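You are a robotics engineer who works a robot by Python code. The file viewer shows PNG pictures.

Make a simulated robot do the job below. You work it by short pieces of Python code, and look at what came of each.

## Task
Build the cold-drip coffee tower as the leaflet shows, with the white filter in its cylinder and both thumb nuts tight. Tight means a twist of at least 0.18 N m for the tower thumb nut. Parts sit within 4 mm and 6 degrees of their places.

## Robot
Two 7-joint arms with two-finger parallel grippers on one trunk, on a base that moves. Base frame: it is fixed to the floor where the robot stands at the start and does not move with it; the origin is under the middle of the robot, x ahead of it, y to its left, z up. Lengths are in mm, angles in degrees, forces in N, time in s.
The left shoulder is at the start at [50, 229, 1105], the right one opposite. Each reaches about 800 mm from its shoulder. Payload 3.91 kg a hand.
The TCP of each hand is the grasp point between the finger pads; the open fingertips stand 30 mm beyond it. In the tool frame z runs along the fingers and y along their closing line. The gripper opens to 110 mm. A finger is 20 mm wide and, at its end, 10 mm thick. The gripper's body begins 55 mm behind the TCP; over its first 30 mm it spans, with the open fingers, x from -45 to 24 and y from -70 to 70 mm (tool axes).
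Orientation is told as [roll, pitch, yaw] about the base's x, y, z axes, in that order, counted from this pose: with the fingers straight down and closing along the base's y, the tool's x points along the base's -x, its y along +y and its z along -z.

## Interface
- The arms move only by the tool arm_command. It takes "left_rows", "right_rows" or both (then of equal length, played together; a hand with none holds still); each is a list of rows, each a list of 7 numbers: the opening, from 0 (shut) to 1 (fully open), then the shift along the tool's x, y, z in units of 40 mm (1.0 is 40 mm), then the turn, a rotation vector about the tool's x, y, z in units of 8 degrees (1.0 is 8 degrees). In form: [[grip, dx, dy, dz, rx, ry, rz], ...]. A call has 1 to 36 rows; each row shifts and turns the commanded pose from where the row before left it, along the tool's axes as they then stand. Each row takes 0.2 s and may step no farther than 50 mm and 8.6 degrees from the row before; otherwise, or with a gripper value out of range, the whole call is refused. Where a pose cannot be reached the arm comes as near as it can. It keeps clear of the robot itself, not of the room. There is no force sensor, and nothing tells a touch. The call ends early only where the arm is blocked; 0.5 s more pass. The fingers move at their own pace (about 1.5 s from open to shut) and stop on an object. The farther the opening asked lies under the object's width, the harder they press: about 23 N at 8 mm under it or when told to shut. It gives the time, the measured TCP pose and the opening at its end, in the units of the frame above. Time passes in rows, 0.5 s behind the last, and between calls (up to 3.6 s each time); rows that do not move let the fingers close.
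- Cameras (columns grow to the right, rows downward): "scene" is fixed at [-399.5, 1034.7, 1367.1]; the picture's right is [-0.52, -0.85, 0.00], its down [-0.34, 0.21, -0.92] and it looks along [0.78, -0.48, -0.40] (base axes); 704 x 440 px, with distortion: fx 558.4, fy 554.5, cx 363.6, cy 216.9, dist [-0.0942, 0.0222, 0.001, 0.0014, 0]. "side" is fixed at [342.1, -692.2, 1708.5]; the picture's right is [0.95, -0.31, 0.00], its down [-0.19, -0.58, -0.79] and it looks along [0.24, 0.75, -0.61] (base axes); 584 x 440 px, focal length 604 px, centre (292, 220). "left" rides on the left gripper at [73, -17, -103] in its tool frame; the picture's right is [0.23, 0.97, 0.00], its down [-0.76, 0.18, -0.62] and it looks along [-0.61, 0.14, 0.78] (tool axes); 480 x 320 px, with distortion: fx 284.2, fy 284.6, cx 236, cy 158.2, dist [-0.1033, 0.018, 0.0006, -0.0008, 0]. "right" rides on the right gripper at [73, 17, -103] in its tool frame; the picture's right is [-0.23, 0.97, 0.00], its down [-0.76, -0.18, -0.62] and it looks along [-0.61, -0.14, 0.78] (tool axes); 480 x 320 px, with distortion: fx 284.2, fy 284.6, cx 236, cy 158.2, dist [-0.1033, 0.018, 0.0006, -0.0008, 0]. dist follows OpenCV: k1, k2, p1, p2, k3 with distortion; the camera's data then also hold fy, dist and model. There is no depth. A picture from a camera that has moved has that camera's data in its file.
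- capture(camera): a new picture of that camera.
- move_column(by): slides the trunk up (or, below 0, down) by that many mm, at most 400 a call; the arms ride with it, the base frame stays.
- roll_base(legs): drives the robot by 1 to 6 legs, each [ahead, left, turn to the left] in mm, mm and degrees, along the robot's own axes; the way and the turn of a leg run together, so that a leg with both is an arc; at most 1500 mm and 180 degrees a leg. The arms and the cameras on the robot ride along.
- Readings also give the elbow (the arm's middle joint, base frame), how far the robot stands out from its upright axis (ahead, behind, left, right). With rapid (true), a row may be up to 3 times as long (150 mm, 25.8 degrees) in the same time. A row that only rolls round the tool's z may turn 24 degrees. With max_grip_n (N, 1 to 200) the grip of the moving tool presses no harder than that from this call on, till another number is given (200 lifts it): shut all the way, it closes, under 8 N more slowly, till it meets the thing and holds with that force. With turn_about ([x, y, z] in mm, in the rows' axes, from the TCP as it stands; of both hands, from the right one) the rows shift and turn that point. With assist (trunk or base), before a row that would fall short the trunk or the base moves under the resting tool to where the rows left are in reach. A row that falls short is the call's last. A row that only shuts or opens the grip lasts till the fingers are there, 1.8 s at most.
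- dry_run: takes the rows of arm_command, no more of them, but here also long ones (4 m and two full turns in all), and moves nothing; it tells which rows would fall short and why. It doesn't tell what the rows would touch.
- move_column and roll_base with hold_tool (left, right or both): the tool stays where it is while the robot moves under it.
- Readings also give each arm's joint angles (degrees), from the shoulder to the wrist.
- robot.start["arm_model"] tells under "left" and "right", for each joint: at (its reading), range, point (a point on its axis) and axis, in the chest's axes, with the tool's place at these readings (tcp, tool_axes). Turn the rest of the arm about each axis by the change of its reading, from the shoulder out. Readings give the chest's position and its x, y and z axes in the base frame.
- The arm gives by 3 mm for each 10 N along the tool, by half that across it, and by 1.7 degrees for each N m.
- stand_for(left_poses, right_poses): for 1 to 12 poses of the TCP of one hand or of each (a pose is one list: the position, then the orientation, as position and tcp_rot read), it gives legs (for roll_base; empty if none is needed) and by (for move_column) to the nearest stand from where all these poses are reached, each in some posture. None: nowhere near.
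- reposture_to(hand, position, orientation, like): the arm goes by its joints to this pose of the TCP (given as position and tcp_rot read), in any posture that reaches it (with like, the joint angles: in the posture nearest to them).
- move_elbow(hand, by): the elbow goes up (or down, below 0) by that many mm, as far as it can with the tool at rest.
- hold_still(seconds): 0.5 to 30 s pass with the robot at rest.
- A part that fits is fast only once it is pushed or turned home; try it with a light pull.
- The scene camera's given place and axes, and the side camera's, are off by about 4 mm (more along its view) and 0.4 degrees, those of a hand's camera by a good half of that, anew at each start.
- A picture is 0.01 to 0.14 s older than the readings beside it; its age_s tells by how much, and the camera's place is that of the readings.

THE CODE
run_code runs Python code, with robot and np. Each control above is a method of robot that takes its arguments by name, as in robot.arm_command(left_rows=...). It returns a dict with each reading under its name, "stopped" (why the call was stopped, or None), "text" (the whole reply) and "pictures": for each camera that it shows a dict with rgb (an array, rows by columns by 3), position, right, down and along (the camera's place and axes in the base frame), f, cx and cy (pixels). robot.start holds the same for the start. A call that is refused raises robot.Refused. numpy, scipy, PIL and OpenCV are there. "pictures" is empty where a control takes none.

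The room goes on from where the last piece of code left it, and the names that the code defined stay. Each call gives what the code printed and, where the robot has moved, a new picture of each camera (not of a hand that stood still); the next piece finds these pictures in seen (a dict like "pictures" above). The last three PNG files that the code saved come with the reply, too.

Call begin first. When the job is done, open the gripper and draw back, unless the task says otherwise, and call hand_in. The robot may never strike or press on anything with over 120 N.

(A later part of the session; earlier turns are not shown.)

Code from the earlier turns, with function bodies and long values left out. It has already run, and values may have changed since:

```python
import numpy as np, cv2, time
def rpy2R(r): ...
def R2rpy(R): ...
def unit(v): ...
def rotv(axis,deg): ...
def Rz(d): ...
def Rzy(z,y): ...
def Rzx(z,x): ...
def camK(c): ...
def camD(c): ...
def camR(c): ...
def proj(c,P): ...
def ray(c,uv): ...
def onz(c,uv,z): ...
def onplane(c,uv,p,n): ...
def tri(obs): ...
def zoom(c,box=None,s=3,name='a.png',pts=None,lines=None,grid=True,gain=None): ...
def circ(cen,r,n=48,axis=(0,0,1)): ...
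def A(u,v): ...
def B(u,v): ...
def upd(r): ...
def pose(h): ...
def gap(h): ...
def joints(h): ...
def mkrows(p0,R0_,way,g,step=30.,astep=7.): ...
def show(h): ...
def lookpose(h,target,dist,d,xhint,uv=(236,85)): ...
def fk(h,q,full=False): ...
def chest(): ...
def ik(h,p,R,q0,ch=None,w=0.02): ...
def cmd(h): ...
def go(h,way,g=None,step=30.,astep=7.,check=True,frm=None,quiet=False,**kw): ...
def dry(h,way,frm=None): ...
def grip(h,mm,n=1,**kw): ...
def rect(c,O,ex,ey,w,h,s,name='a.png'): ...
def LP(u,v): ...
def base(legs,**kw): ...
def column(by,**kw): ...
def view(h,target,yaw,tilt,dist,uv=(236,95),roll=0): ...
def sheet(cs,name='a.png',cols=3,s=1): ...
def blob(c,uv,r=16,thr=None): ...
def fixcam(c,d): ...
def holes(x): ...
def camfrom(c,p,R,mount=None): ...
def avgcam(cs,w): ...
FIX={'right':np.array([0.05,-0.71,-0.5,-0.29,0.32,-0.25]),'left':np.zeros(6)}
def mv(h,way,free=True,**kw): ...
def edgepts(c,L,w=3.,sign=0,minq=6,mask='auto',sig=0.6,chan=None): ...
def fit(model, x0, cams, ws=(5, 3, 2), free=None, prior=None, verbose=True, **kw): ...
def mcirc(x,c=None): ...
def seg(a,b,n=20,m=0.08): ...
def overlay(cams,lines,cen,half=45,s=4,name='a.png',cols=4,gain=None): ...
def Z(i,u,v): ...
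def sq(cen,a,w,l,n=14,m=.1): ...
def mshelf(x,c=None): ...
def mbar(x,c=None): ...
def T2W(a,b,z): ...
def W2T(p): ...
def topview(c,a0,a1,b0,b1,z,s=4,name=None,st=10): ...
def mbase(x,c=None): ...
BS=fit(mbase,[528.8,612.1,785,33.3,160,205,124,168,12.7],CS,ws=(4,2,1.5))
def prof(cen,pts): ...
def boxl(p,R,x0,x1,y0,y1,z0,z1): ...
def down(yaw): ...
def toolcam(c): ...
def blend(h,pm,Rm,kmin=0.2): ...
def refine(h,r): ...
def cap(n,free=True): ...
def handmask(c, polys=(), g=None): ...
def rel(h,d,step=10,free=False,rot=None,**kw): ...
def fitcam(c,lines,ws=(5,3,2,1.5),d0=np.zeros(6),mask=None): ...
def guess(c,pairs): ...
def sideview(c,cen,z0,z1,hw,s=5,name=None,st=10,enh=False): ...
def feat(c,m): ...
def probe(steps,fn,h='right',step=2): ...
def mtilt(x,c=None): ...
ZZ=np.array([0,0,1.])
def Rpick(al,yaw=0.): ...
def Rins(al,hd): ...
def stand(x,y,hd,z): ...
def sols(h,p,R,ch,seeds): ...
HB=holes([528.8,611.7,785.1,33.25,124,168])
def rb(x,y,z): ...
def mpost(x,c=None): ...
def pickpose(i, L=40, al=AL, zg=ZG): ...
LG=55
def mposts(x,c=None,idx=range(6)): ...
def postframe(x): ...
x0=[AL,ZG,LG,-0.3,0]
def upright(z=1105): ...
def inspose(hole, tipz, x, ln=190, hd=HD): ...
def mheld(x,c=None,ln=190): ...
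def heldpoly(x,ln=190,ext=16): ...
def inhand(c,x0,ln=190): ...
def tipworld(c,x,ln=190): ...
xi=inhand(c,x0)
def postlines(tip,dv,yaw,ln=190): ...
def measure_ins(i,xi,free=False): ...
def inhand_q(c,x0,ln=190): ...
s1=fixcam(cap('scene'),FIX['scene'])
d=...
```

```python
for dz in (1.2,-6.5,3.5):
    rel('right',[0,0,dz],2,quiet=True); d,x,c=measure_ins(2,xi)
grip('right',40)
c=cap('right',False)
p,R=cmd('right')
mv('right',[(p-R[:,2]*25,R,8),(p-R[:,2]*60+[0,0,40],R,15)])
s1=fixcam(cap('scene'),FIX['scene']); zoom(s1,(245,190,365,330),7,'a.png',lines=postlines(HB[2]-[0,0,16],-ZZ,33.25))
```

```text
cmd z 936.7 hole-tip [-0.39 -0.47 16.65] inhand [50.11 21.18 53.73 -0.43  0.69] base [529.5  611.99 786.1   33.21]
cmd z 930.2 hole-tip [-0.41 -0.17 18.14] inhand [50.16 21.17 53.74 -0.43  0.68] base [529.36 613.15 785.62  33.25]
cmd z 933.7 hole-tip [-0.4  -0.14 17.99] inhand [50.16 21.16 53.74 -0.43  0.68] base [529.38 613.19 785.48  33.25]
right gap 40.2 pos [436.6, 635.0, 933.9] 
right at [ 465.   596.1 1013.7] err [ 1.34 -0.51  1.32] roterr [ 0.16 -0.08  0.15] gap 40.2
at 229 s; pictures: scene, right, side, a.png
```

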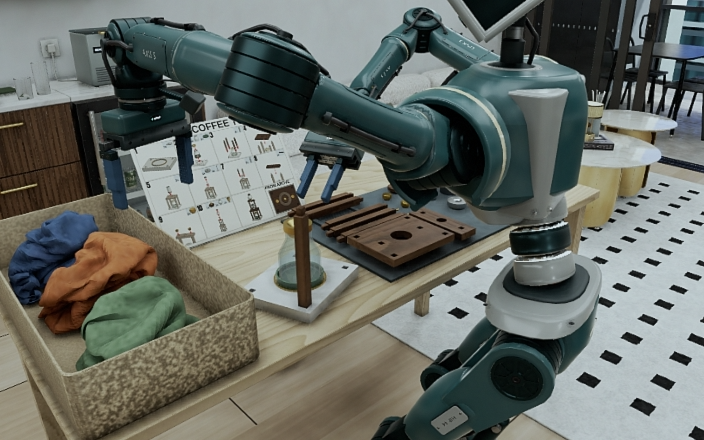

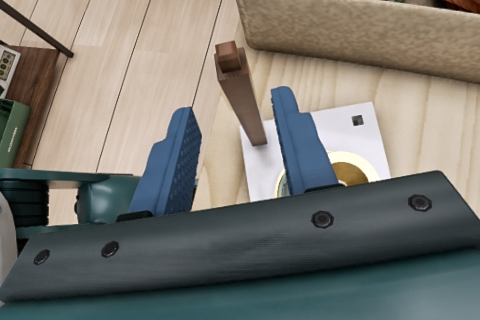

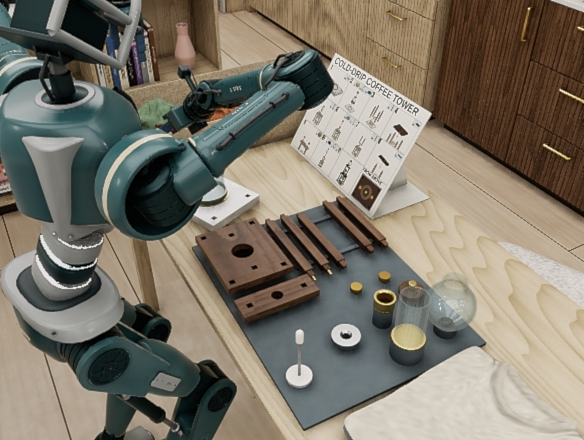

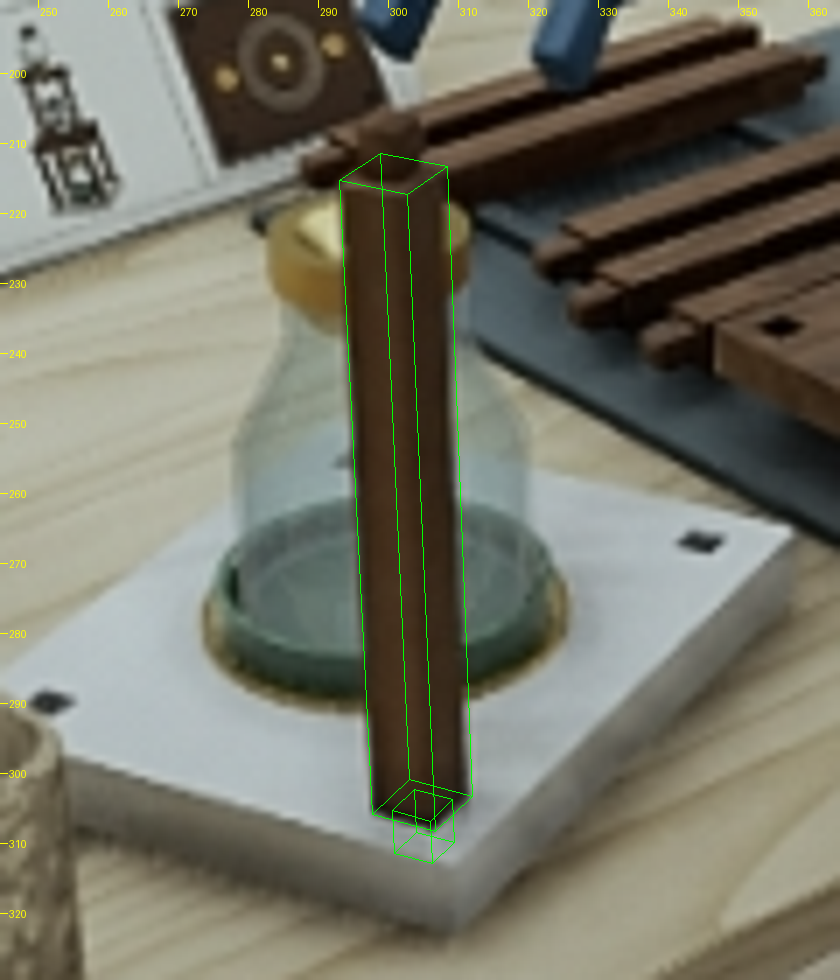

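```python
def topick(i,L=LG):
    p,R=pickpose(i,L); p0,R0_=cmd('right')
    Rm=R@rotv([0,0,1],-85)
    mv('right',[(np.array([p0[0],p0[1],max(p0[2],1070)]),R0_),([650,360,1080],R0_),([700,310,1040],Rm),(p+[0,0,120],R)],quiet=True)
    grip('right',27,max_grip_n=200)
    mv('right',[(p+[0,0,40],R,20)],quiet=True)
    c=cap('right'); hm=handmask(c)
    x=fit(lambda x,c:mposts(x,c,LEFT),[0,0,0],[c],ws=(3,2,1.5),mask=hm,free=[0,2],prior=[2,1,1.5])
    assert abs(x[0])<2.5 and abs(x[2])<2.5
    dp=T2W(x[0],0,x[2]); p=p+dp
    mv('right',[(p+[0,0,15],R,10),(p,R,5)])
    grip('right',8); grip('right',8,n=2)
    assert 18<gap('right')<21
    mv('right',[(p+[0,0,25],R,8),(p+[-10,0,130],R,25)],quiet=True)
    LEFT.remove(i)
def hover(i,tipz=805):
    p,R=inspose(HB[i],945,x0); mv('right',[(p,R)],quiet=True)
    p,R=inspose(HB[i],tipz,x0); mv('right',[(p,R,20)]); show('right')
    d,x,c=measure_ins(i,xi,True)
    tip,dv=tipworld(c,x); s1=fixcam(cap('scene'),FIX['scene']); u,v=proj(s1,HB[i])
    sheet([zoom(c,(120,60,440,240),3,None,lines=mbase(BS)+[[c['est'][0]+c['est'][1]@q for q in L] for L in mheld(x)]),zoom(s1,(u-48,v-36,u+48,v+18),10,None,lines=postlines(tip,dv,33.25)+mbase(BS))],'a.png',2)
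    return d,x
LEFT=[0,1,2,4,5]
topick(4); upright(); d,x=hover(3)
```

```text
right gap 27.2 pos [834.6, 320.8, 920.5] 
fit [-0.07  0.    0.52] n 142 med 0.41
right at [836.2 324.5 802.1] err [ 0.82  0.92 -0.5 ] roterr [-0.03  0.15  0.14] gap 27.2
right gap 19.3 pos [836.0, 324.4, 802.2] 
right gap 19.3 pos [836.0, 324.4, 802.2] 
right at [ 638.7  349.4 1102.9] err [-1.3 -0.6 -2.1] roterr [-0.01 -0.16 -0.2 ] gap 19.3
right at [543.5 705.2 968. ] err [-0.16  2.55 -1.5 ] roterr [ 0.   -0.   -0.25] gap 19.3
right pos [543.5, 705.2, 968.0] rot [0.0, 50.0, -57.0] gap 19.3 q [94.9, 1.8, -106.1, 77.1, -47.8, 32.5, -44.4] elb [655.9, 292.7, 1161.9] t 258.1
cmd z 969.1 hole-tip [ -2.31   0.56 -17.35] inhand [50.72 19.93 52.47 -0.44  0.66] base [529.18 611.74 785.09  33.26]
at 258 s; pictures: scene, right, side, a.png
```

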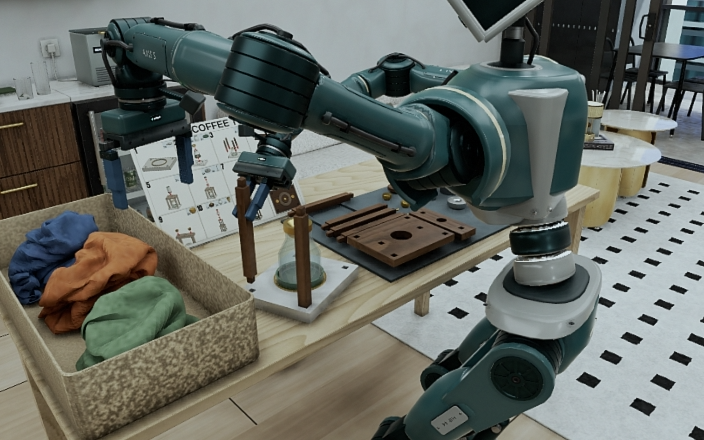

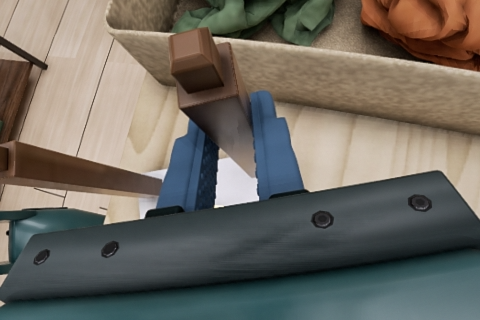

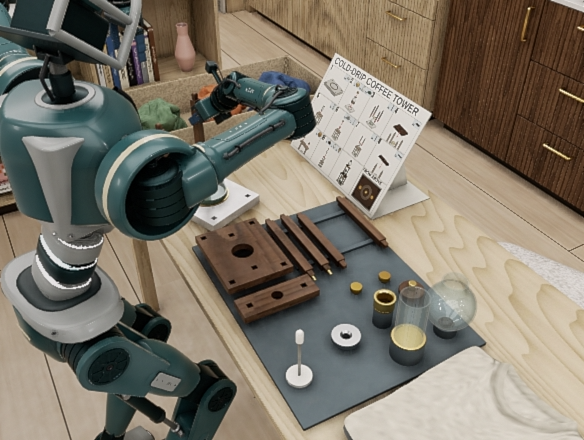

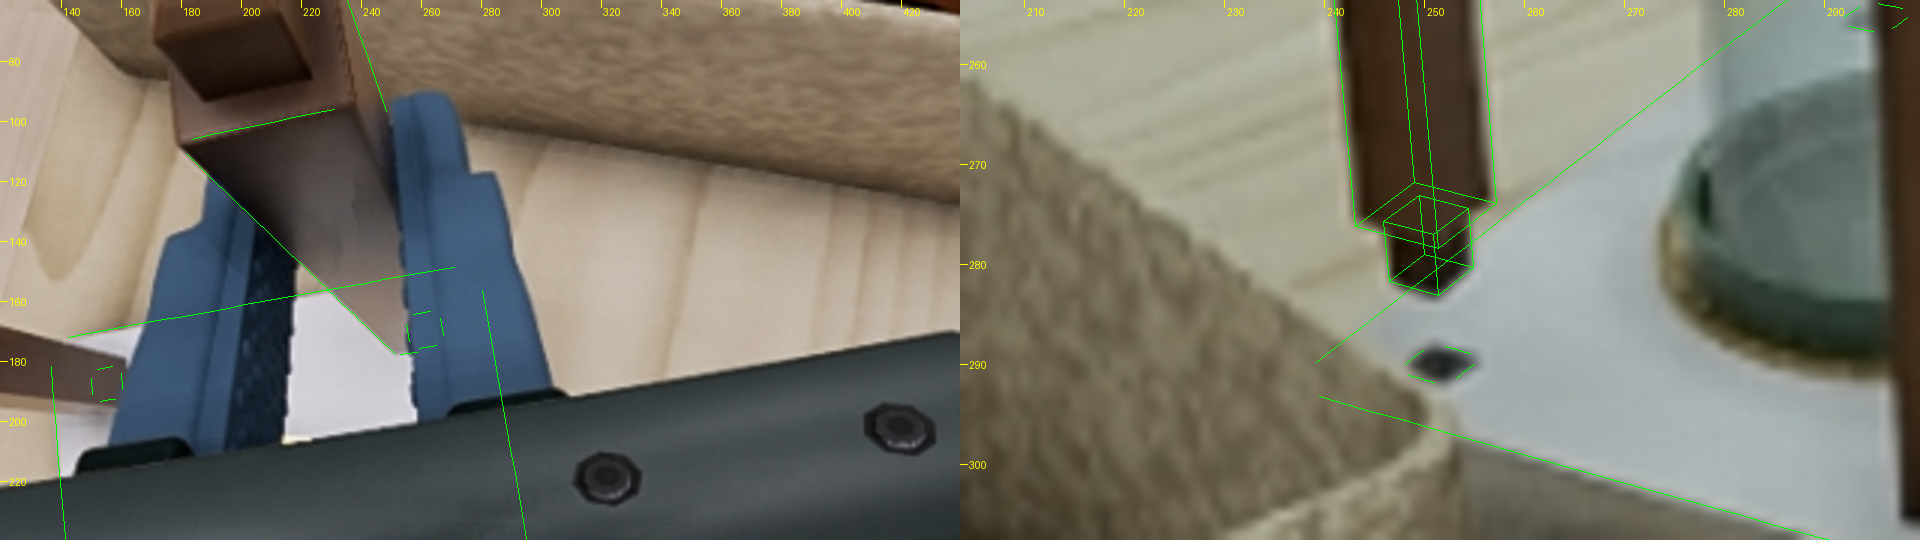

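```python
def peek(i,sh):
    p,R=cmd('right'); v=Rz(33.25)@np.array(sh,float)
    rel('right',v,10,quiet=True)
    c=cap('right',False); x=inhand_q(c,xi); hm=handmask(c,heldpoly(x))
    b=fit(mbase,BS,[c],ws=(3,2,1.5),free=[0,1,2,3],mask=hm,prior=[3,3,1.,.3,1,1,1,1,1])
    tip,dv=tipworld(c,x); d=holes([*b[:4],124,168])[i]-tip; print('hole-tip',d,'corr vs before',d+v)
    zoom(c,(120,100,360,230),6,'a.png',lines=mbase(b)+[[c['est'][0]+c['est'][1]@q for q in L] for L in mheld(x)])
    return d
xi=x
d=peek(3,[28,3,0])
rel('right',[d[0],d[1],0],10,quiet=True); rel('right',[0,0,d[2]+5],4,quiet=True)
d,x,c=measure_ins(3,xi)
def scenecheck(i,c,x,name='b.png'):
    tip,dv=tipworld(c,x); s1=fixcam(cap('scene'),FIX['scene']); u,v=proj(s1,HB[i])
    zoom(s1,(u-30,v-30,u+30,v+12),14,name,lines=[L for L in postlines(HB[i]+[0,0,tip[2]-785.1],-ZZ,33.25)])
scenecheck(3,c,x)
```

```text
fit [529.62 611.75 785.11  33.24 169.77 209.92 124.05 167.99  12.54] n 29 med 0.17
hole-tip [-23.85 -16.45 -17.73] corr vs before [ -2.08   1.41 -17.73]
cmd z 956.3 hole-tip [ 1.27  0.34 -4.01] inhand [50.72 19.95 52.45 -0.45  0.64] base [529.44 611.87 785.08  33.26]
at 261 s; pictures: scene, right, side, a.png, b.png
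```

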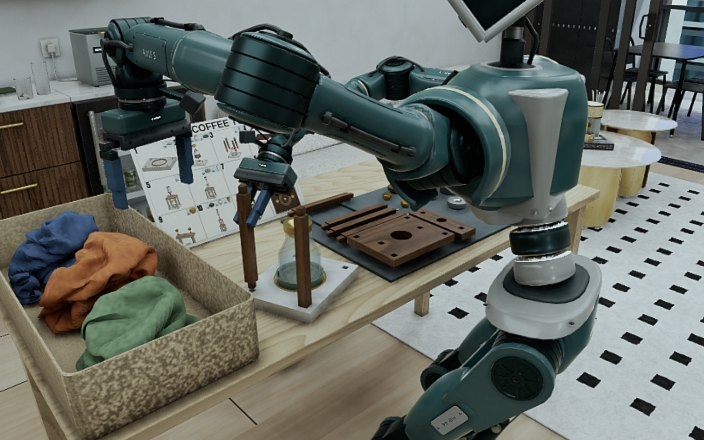

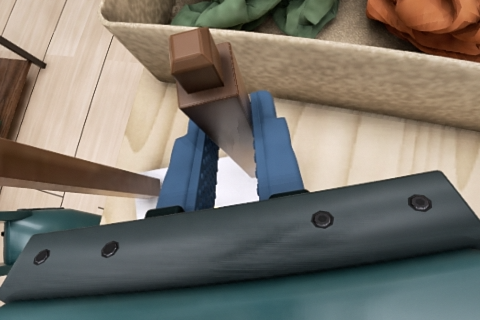

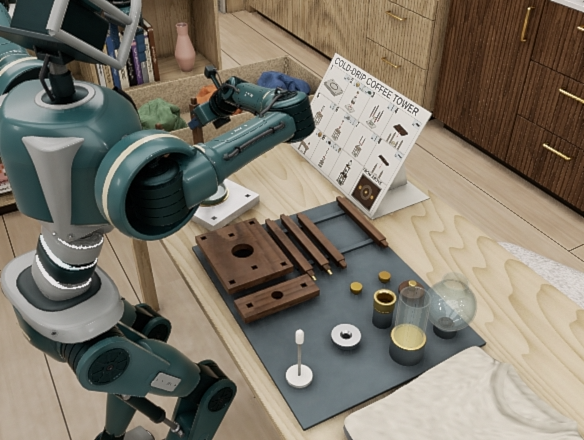

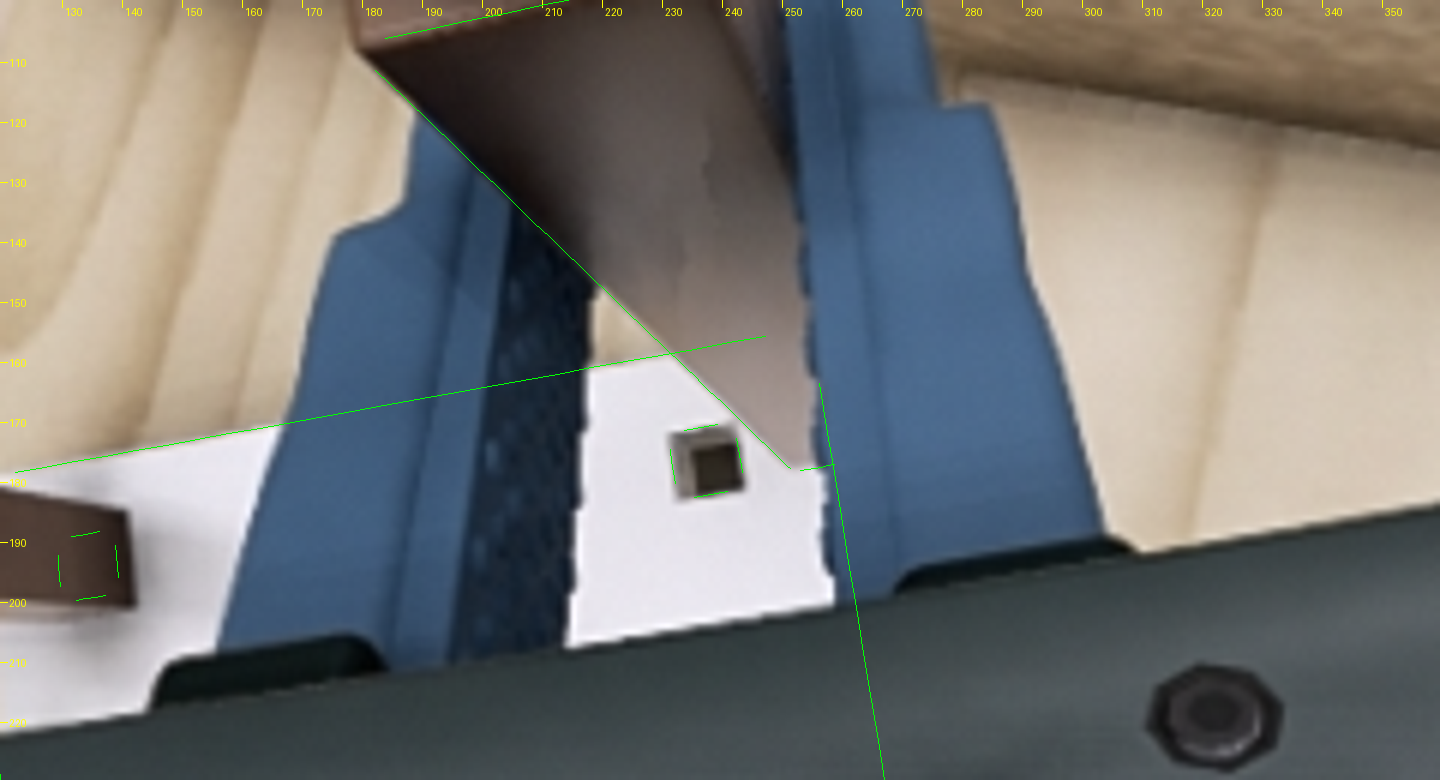

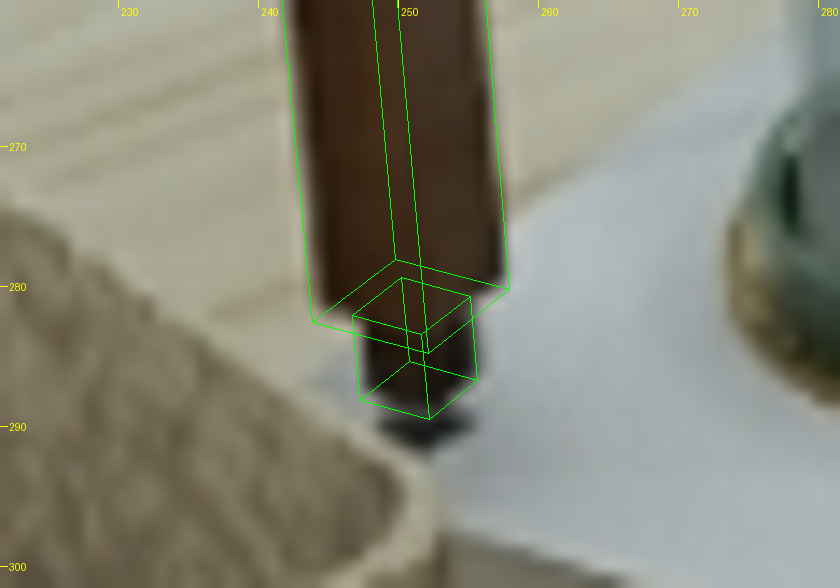

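```python
rel('right',[0.3,0,-5],2,quiet=True); rel('right',[0,0,-6],2)
d,x,c=measure_ins(3,xi); scenecheck(3,c,x)
```

```text
right at [542.7 704.5 944.8] err [ 0.93 -0.08 -0.55] roterr [-0.   -0.17 -0.21] gap 19.3
cmd z 945.3 hole-tip [-0.83  0.14  6.51] inhand [50.72 19.96 52.46 -0.46  0.64] base [529.33 612.06 785.1   33.26]
at 263 s; pictures: scene, right, side, b.png
```

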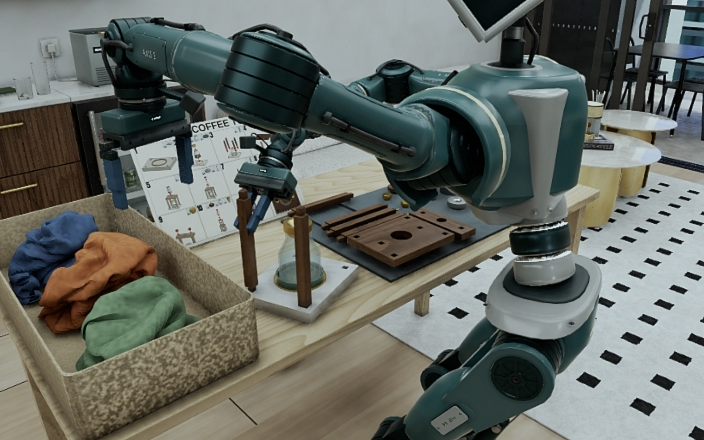

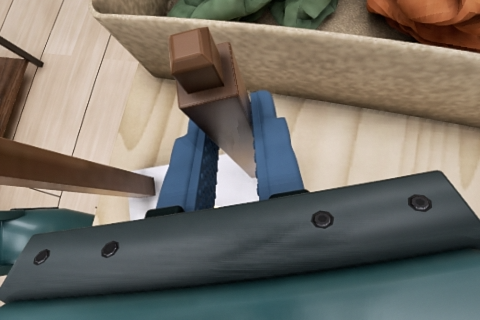

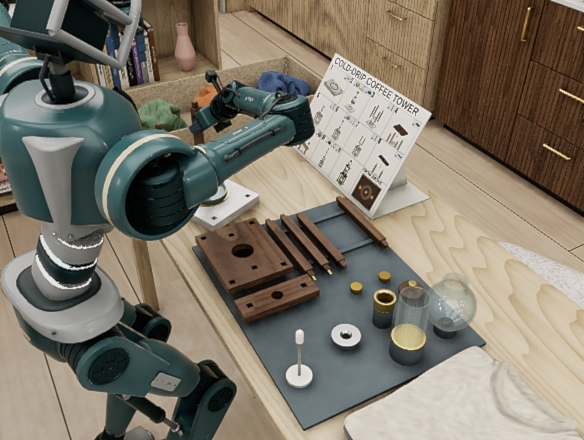

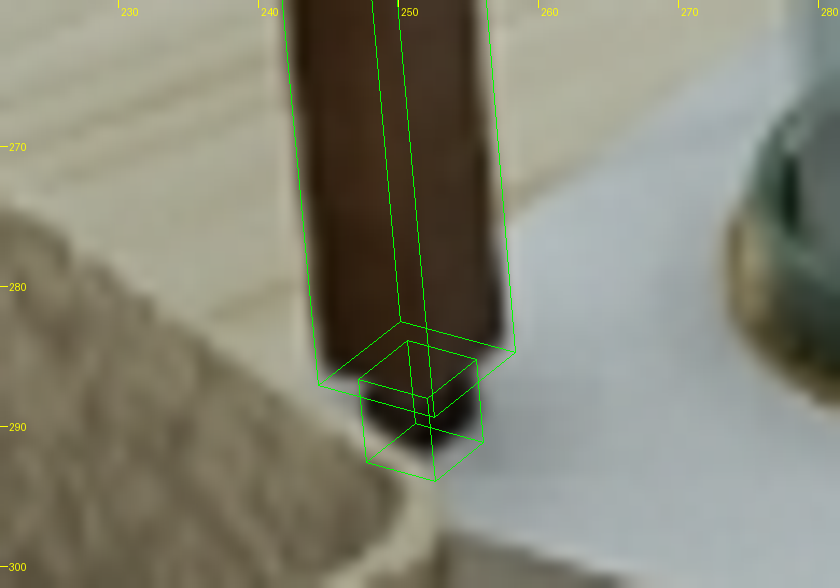

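```python
def home(i,depth_now):
    rel('right',[0,0,-(18-depth_now)],2.5); rel('right',[0,0,-4],2)
    d,x,c=measure_ins(i,xi); rel('right',[0,0,3.5],2,quiet=True)
    scenecheck(i,c,x,'c.png')
    grip('right',40); p,R=cmd('right')
    mv('right',[(p-R[:,2]*25,R,8),(p-R[:,2]*45+[0,0,70],R,15)],quiet=True)
home(3,6.5)
topick(5); upright(); d,x=hover(0)
```

```text
right at [543.2 705.1 933.2] err [ 1.43  0.52 -0.65] roterr [ 0.05 -0.06 -0.23] gap 19.3
right at [543.3 705.1 933.2] err [1.53 0.52 3.35] roterr [ 0.05 -0.06 -0.23] gap 19.3
cmd z 929.8 hole-tip [-1.37 -0.5  17.57] inhand [50.74 19.94 52.47 -0.46  0.63] base [529.34 612.15 785.08  33.25]
right gap 40.3 pos [541.4, 704.6, 932.7] 
right gap 27.0 pos [875.5, 331.7, 921.3] 
fit [-0.83  0.    0.53] n 88 med 0.26
right at [875.  330.8 802. ] err [-0.39  0.14 -0.62] roterr [-0.   -0.    0.25] gap 27.0
right gap 19.5 pos [876.8, 330.4, 802.1] 
right gap 19.4 pos [876.8, 330.4, 802.1] 
right at [ 638.3  351.  1105.5] err [-1.7  1.   0.5] roterr [ 0.32  0.06 -0.2 ] gap 19.4
right at [636.6 563.5 969.4] err [ 0.82  1.34 -0.1 ] roterr [0.13 0.16 0.03] gap 19.4
right pos [636.6, 563.5, 969.4] rot [-0.1, 50.2, -56.8] gap 19.4 q [93.4, 29.6, -103.2, 92.9, -47.1, 41.1, -56.0] elb [693.7, 148.9, 1149.1] t 297.4
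cmd z 969.3 hole-tip [ -2.52  -1.54 -17.57] inhand [50.38 20.58 52.5  -0.46  0.65] base [528.6  610.58 784.95  33.2 ]
at 297 s; pictures: scene, right, side, c.png, a.png
```

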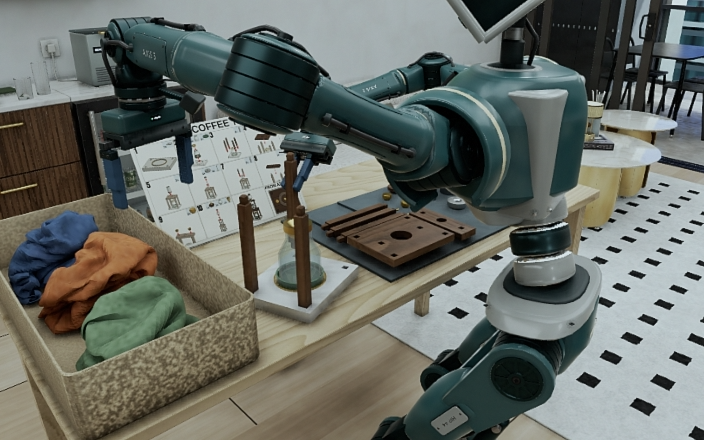

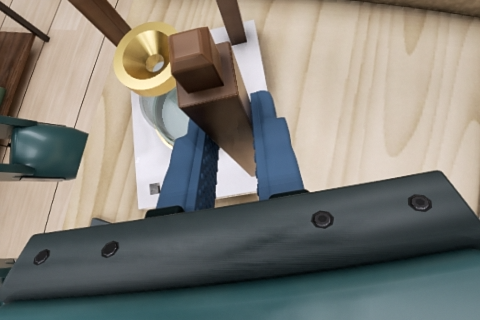

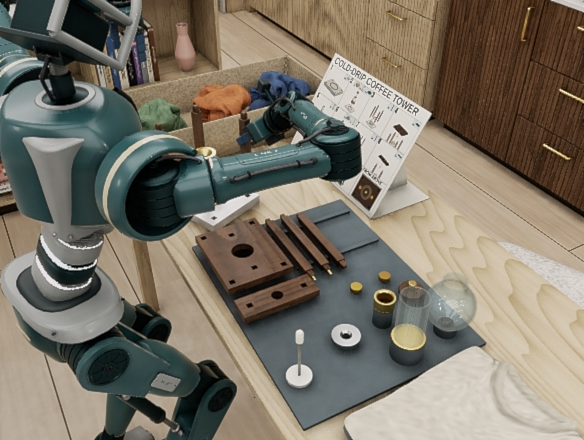

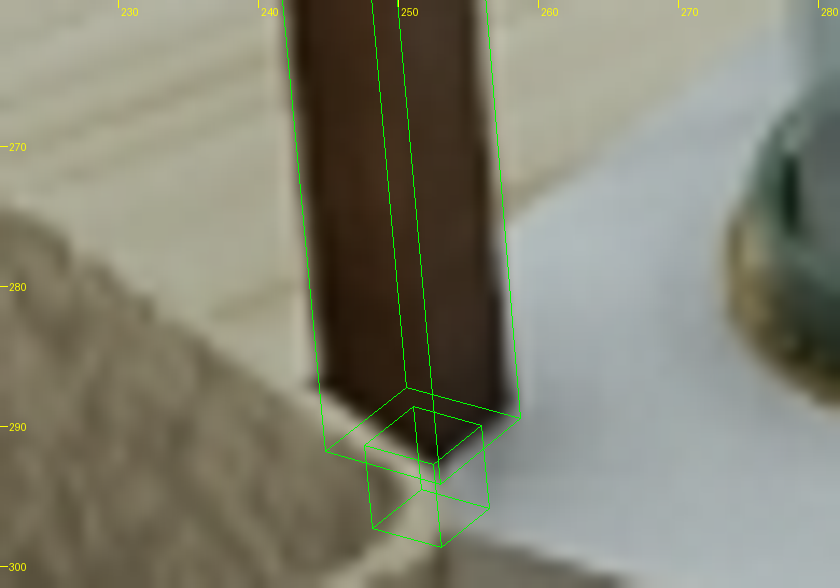

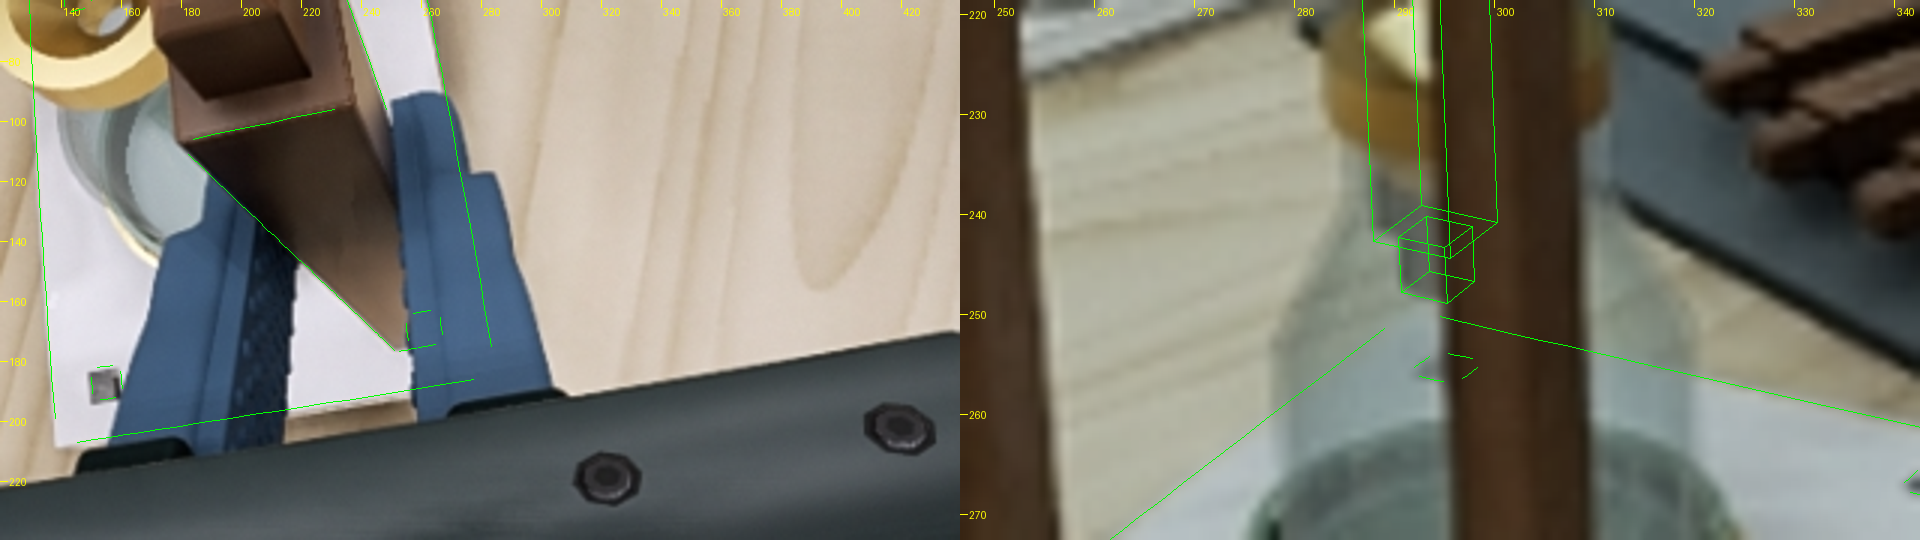

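```python
xi=x
def servo_in(i,d):
    rel('right',[d[0],d[1],d[2]+6],4,quiet=True); d,x,c=measure_ins(i,xi)
    rel('right',[d[0]*.8,d[1]*.8,d[2]+3],2,quiet=True); d,x,c=measure_ins(i,xi)
    assert np.hypot(*d[:2])<1.6
    z0=d[2]; rel('right',[d[0]*.6,d[1]*.6,-5],2,quiet=True); rel('right',[0,0,-5],2); d,x,c=measure_ins(i,xi)
    assert d[2]-z0>7.8, 'blocked'
    return d[2]
home(0,servo_in(0,d))
topick(2); upright(); d,x=hover(1)
```

```text
cmd z 957.8 hole-tip [ 0.13  1.2  -6.25] inhand [50.34 20.65 52.51 -0.48  0.62] base [528.89 611.24 785.    33.21]
cmd z 954.5 hole-tip [ 0.56  0.38 -3.28] inhand [50.34 20.62 52.53 -0.48  0.63] base [527.67 612.2  784.89  33.1 ]
right at [634.5 562.  943.1] err [ 0.64 -0.03 -1.41] roterr [ 0.02  0.09 -0.14] gap 19.4
cmd z 944.5 hole-tip [-0.49 -0.11  7.12] inhand [50.34 20.63 52.53 -0.48  0.63] base [528.64 611.42 784.76  33.03]
right at [634.3 561.3 934.2] err [ 0.44 -0.73  0.57] roterr [ 0.09 -0.01 -0.09] gap 19.4
right at [634.3 561.5 934.1] err [ 0.44 -0.53  4.47] roterr [ 0.24 -0.07 -0.25] gap 19.4
cmd z 929.6 hole-tip [-0.6   0.38 17.74] inhand [50.44 20.62 52.54 -0.48  0.59] base [528.87 612.42 785.01  33.14]
right gap 40.3 pos [631.7, 563.1, 932.8] 
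right gap 27.4 pos [753.7, 292.3, 921.3] 
fit [0.   0.   0.07] n 97 med 0.7
right at [755.8 293.6 804.4] err [-0.12  0.58  2.24] roterr [0.25 0.28 0.09] gap 27.5
right gap 19.5 pos [754.4, 293.4, 805.1] 
right gap 19.5 pos [754.4, 293.4, 805.1] 
right at [ 641.7  349.1 1104.6] err [ 1.7 -0.9 -0.4] roterr [-0.27  0.05 -0.32] gap 19.4
right at [531.2 493.  969.3] err [-0.88 -1.17 -0.2 ] roterr [-0.   -0.   -0.05] gap 19.4
right pos [531.2, 493.0, 969.3] rot [0.0, 50.0, -56.8] gap 19.4 q [101.8, 38.8, -112.5, 123.1, -65.0, 25.5, -32.2] elb [686.2, 94.2, 1180.9] t 334.0
cmd z 969.6 hole-tip [  0.64  -3.33 -13.23] inhand [50.12 23.46 52.52 -0.51  0.63] base [529.08 609.93 787.78  33.19]
at 334 s; pictures: scene, right, side, c.png, a.png
```

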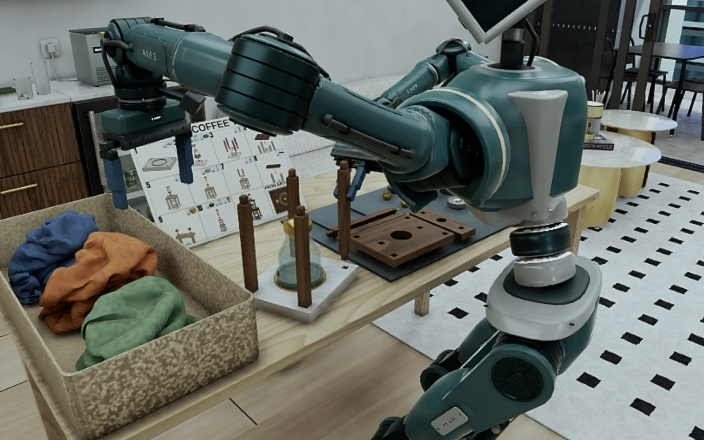

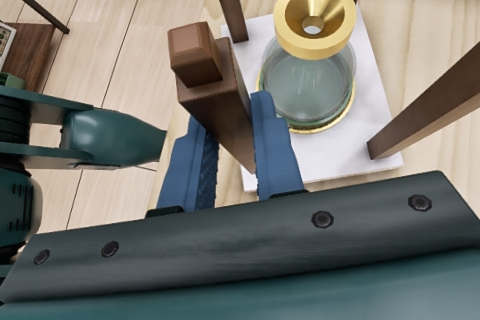

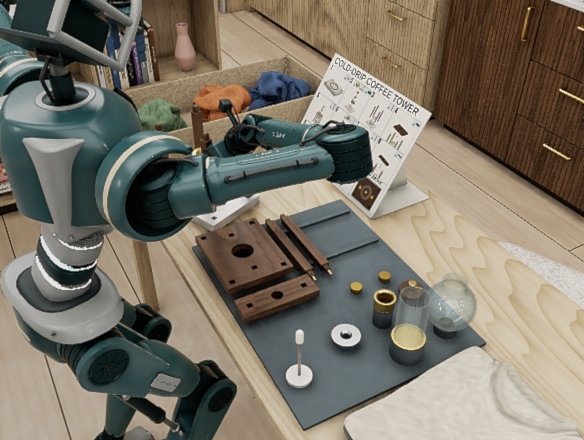

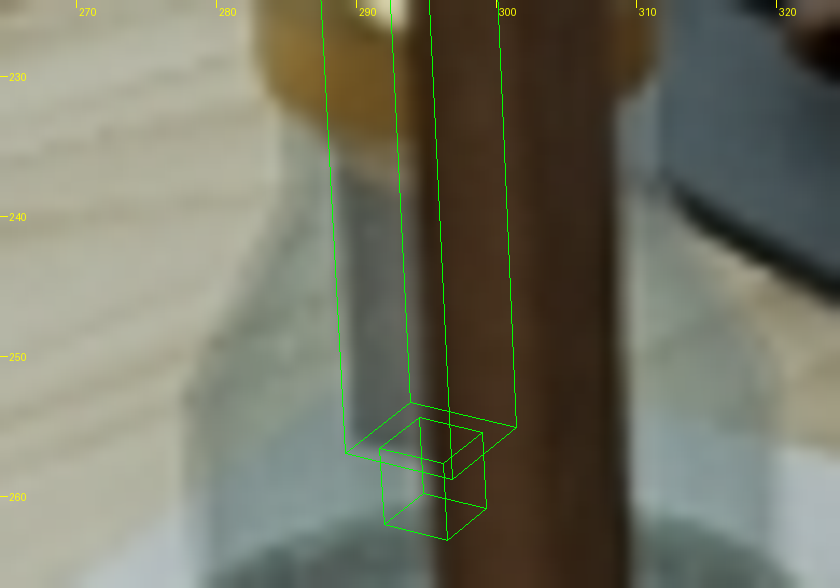

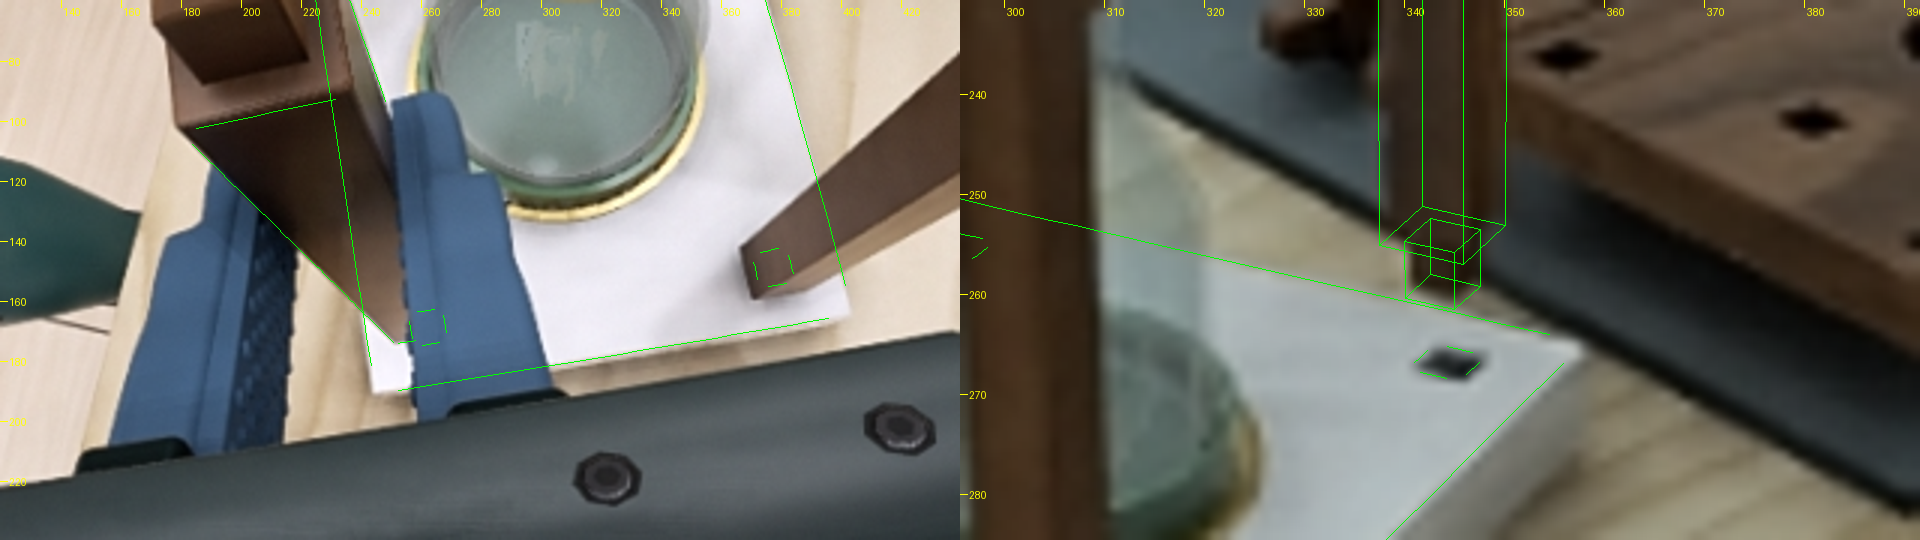

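```python
xi=x
mbase_full=mbase
def mbase(x,c=None):
    cen=np.array(x[:3]); a=x[3]; L=sq(cen,a,x[4],x[5],24,.05)
    for k,(sx,sy) in enumerate([(1,-1),(-1,-1),(-1,1),(1,1)]):
        if k not in OCC: L+=sq(cen+Rz(a)@[sx*x[6]/2,sy*x[7]/2,0],a,x[8],x[8],8,.2)
    return L+[circ(cen+[0,0,3.7],55.1)]
OCC=[0,2,3]
d=peek(1,[24,4,0])
```

```text
fit [528.54 611.36 785.65  33.   169.77 209.92 124.05 167.99  12.54] n 73 med 0.2
hole-tip [-18.96 -17.2  -16.38] corr vs before [ -1.09  -0.69 -16.38]
at 335 s; pictures: scene, right, side, a.png
```

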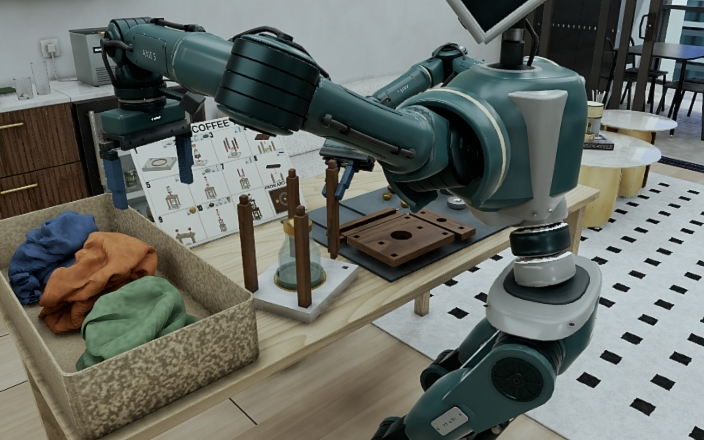

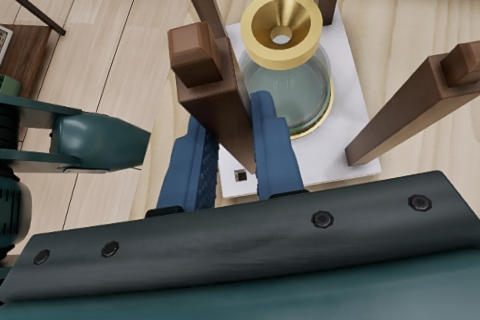

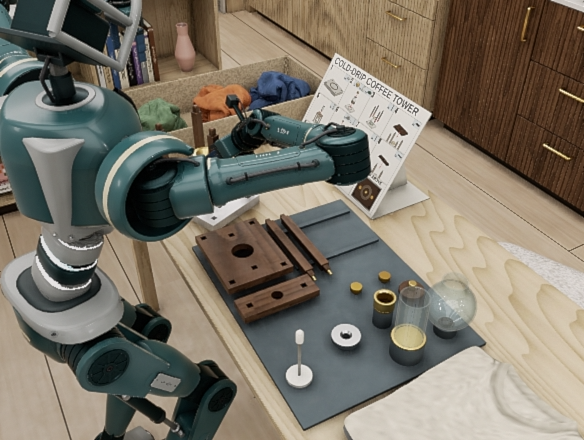

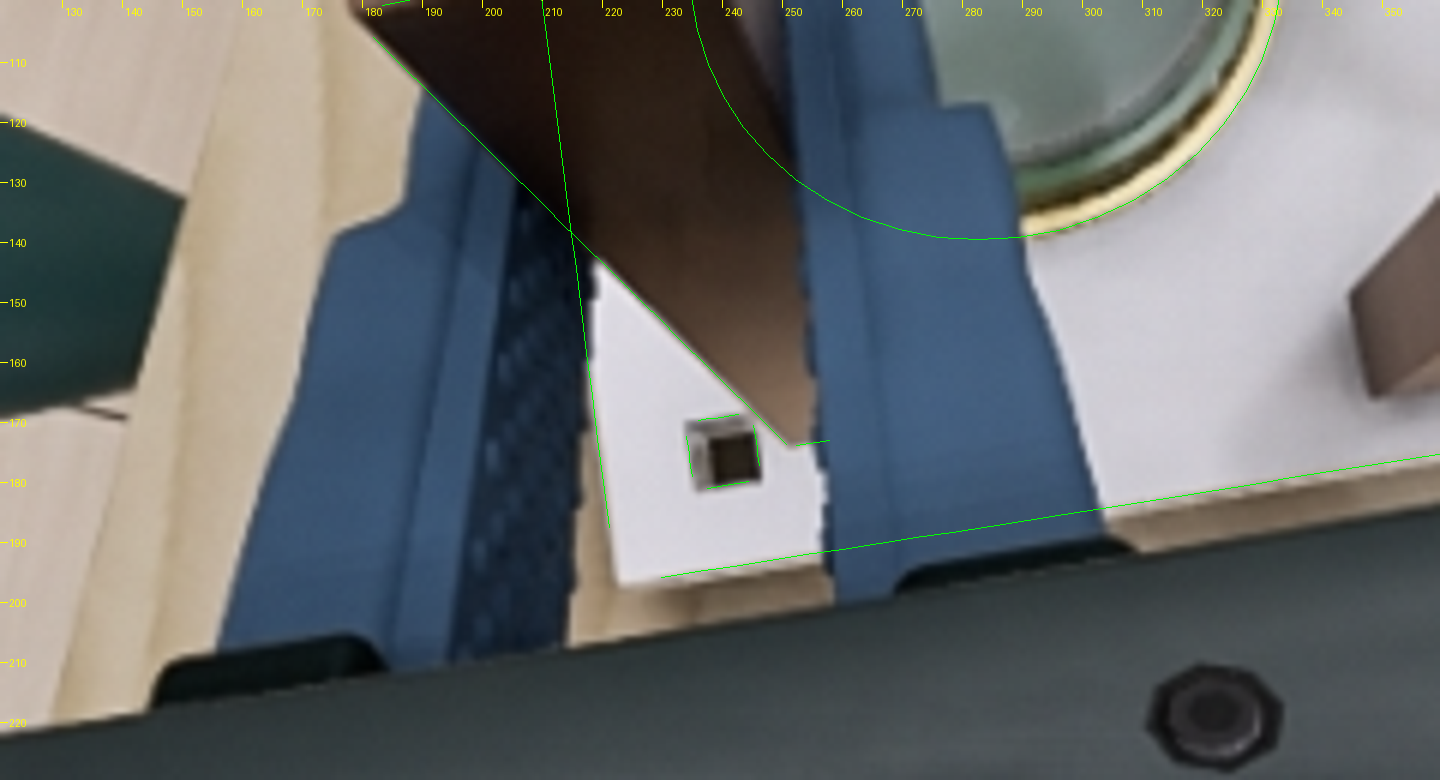

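```python
rel('right',[d[0],d[1],0],10,quiet=True); rel('right',[0,0,d[2]+4],4,quiet=True)
d,x,c=measure_ins(1,xi); scenecheck(1,c,x,'a.png')
assert np.hypot(*d[:2])<2
rel('right',[d[0]*.4,d[1]*.4,-5],2,quiet=True); rel('right',[0,0,-6],2)
d,x,c=measure_ins(1,xi); scenecheck(1,c,x,'b.png')
```

```text
cmd z 957.2 hole-tip [ 0.6  -1.79 -2.09] inhand [50.14 23.49 54.29 -0.55  0.61] base [528.82 610.24 787.76  33.09]
right at [530.7 492.5 945.1] err [ 0.01  0.   -1.07] roterr [-0.02  0.06  0.15] gap 19.4
cmd z 946.2 hole-tip [ 0.1  -1.89  8.36] inhand [50.14 23.49 54.21 -0.53  0.61] base [528.24 610.31 787.08  33.13]
at 339 s; pictures: scene, right, side, a.png, b.png
```

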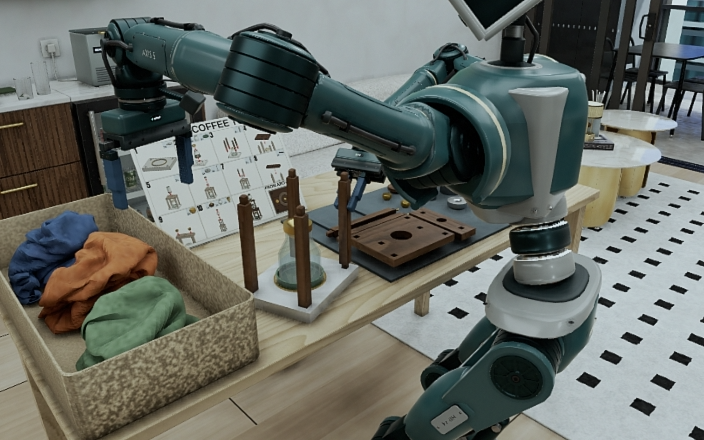

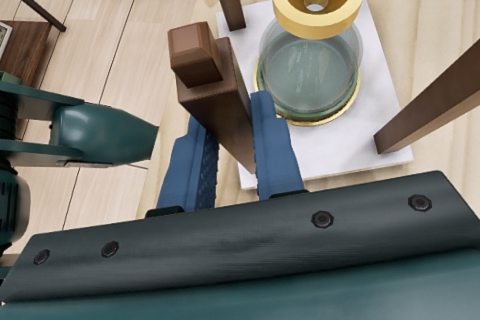

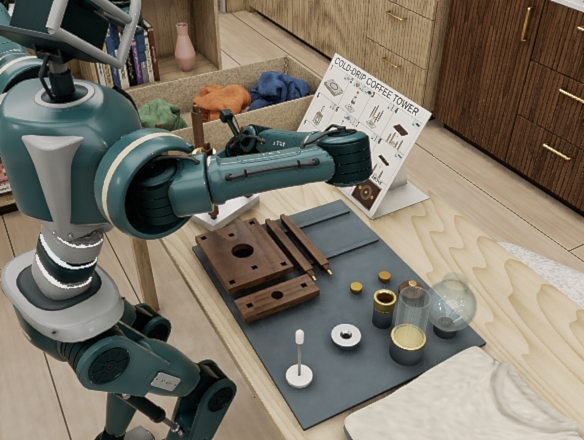

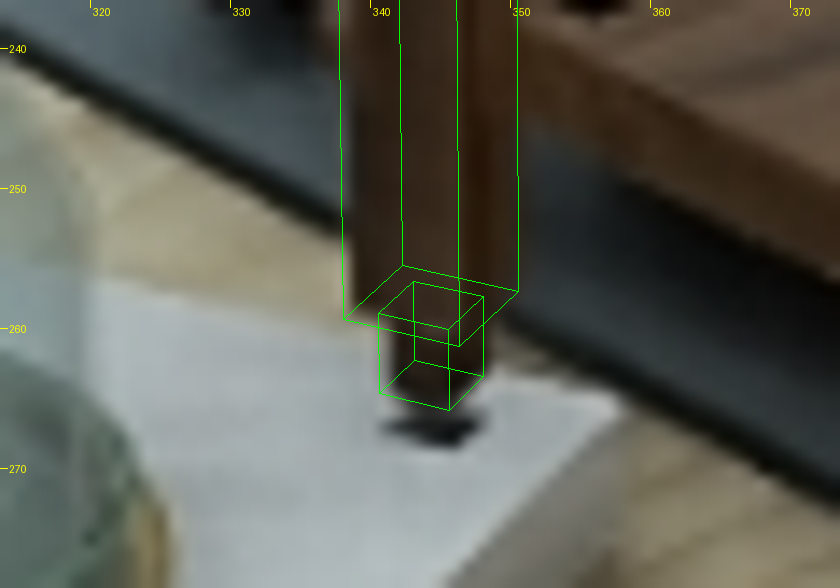

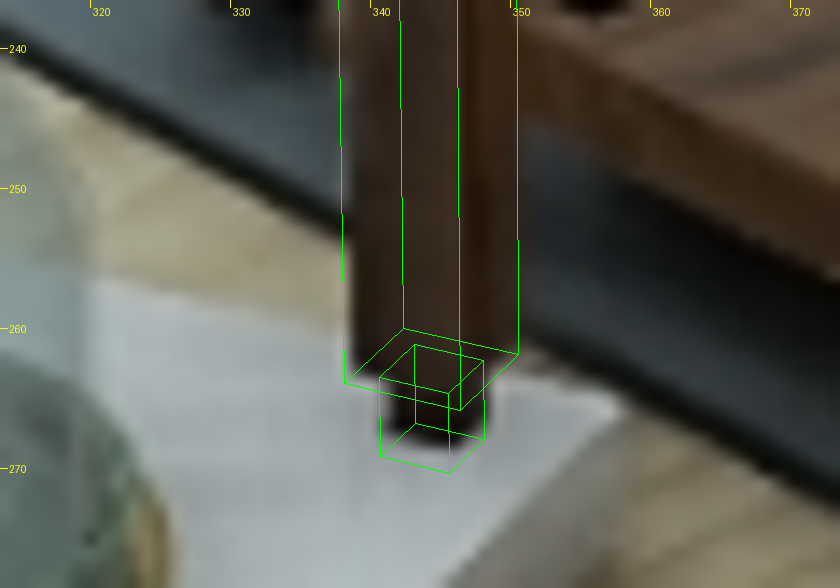

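```python
home(1,6.0); OCC=[0,1,2,3]
p,R=cmd('right')
mv('right',[([p[0],p[1],1090],R),([540,560,1120],down(-56.75))])
V=[]
for yaw,tilt,dist in [(-56.75,8,290),(-10,10,290),(33,12,290)]:
    mv('right',[view('right',[529,612,985],yaw,tilt,dist,uv=(236,100))]); V.append(cap('right')); show('right')
grip('right',100); V.append(cap('right'))
def mtop(x,c=None):
    return sq([x[0],x[1],x[2]],x[3],19.8,19.8,8,.15)+sq([x[0],x[1],x[2]+16],x[3],8,8,5,.2)
sheet([zoom(c,(60,0,420,230),2.5,None,lines=sum([mtop([*h[:2],975.1,33.25]) for h in HB],[])) for c in V],'a.png',2)
```

```text
right at [531.3 493.5 934.8] err [0.61 1.   0.63] roterr [-0.02  0.06  0.05] gap 19.4
right at [531.3 493.4 934.8] err [0.61 0.9  4.63] roterr [ 0.05 -0.05 -0.  ] gap 19.4
cmd z 930.2 hole-tip [ 0.48 -1.87 19.1 ] inhand [50.2  23.48 54.18 -0.54  0.59] base [528.98 610.78 787.09  33.08]
right gap 40.1 pos [531.1, 493.4, 932.7] 
right at [ 541.8  561.1 1117.1] err [ 1.8  1.1 -2.9] roterr [-0.28  0.06 -0.25] gap 40.1
right at [ 520.3  613.1 1148.9] err [-2.03  0.49 -1.25] roterr [-0.01 -0.13  0.22] gap 40.1
right pos [520.3, 613.1, 1148.9] rot [6.6, 18.4, -56.5] gap 40.1 q [129.7, 2.8, -100.7, 86.1, -50.2, 66.5, -17.7] elb [596.7, 255.6, 1331.5] t 348.2
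right at [ 518.7  606.6 1149.3] err [ 0.39 -1.96 -0.61] roterr [-0.05  0.23  0.03] gap 40.1
right pos [518.7, 606.6, 1149.3] rot [6.4, 16.7, -10.0] gap 40.1 q [118.7, 0.2, -91.2, 75.0, -49.1, 83.7, -66.3] elb [617.3, 284.8, 1287.1] t 350.0
right at [ 519.3  599.2 1150.9] err [0.59 0.14 1.44] roterr [ 0.05  0.3  -0.05] gap 40.1
right pos [519.3, 599.2, 1150.9] rot [6.7, 14.7, 33.0] gap 40.1 q [114.9, -5.9, -86.6, 65.3, -51.2, 99.6, -108.6] elb [609.1, 313.5, 1267.1] t 351.7
right gap 99.7 pos [519.1, 599.1, 1147.9]
at 353 s; pictures: scene, right, side, c.png, a.png
```

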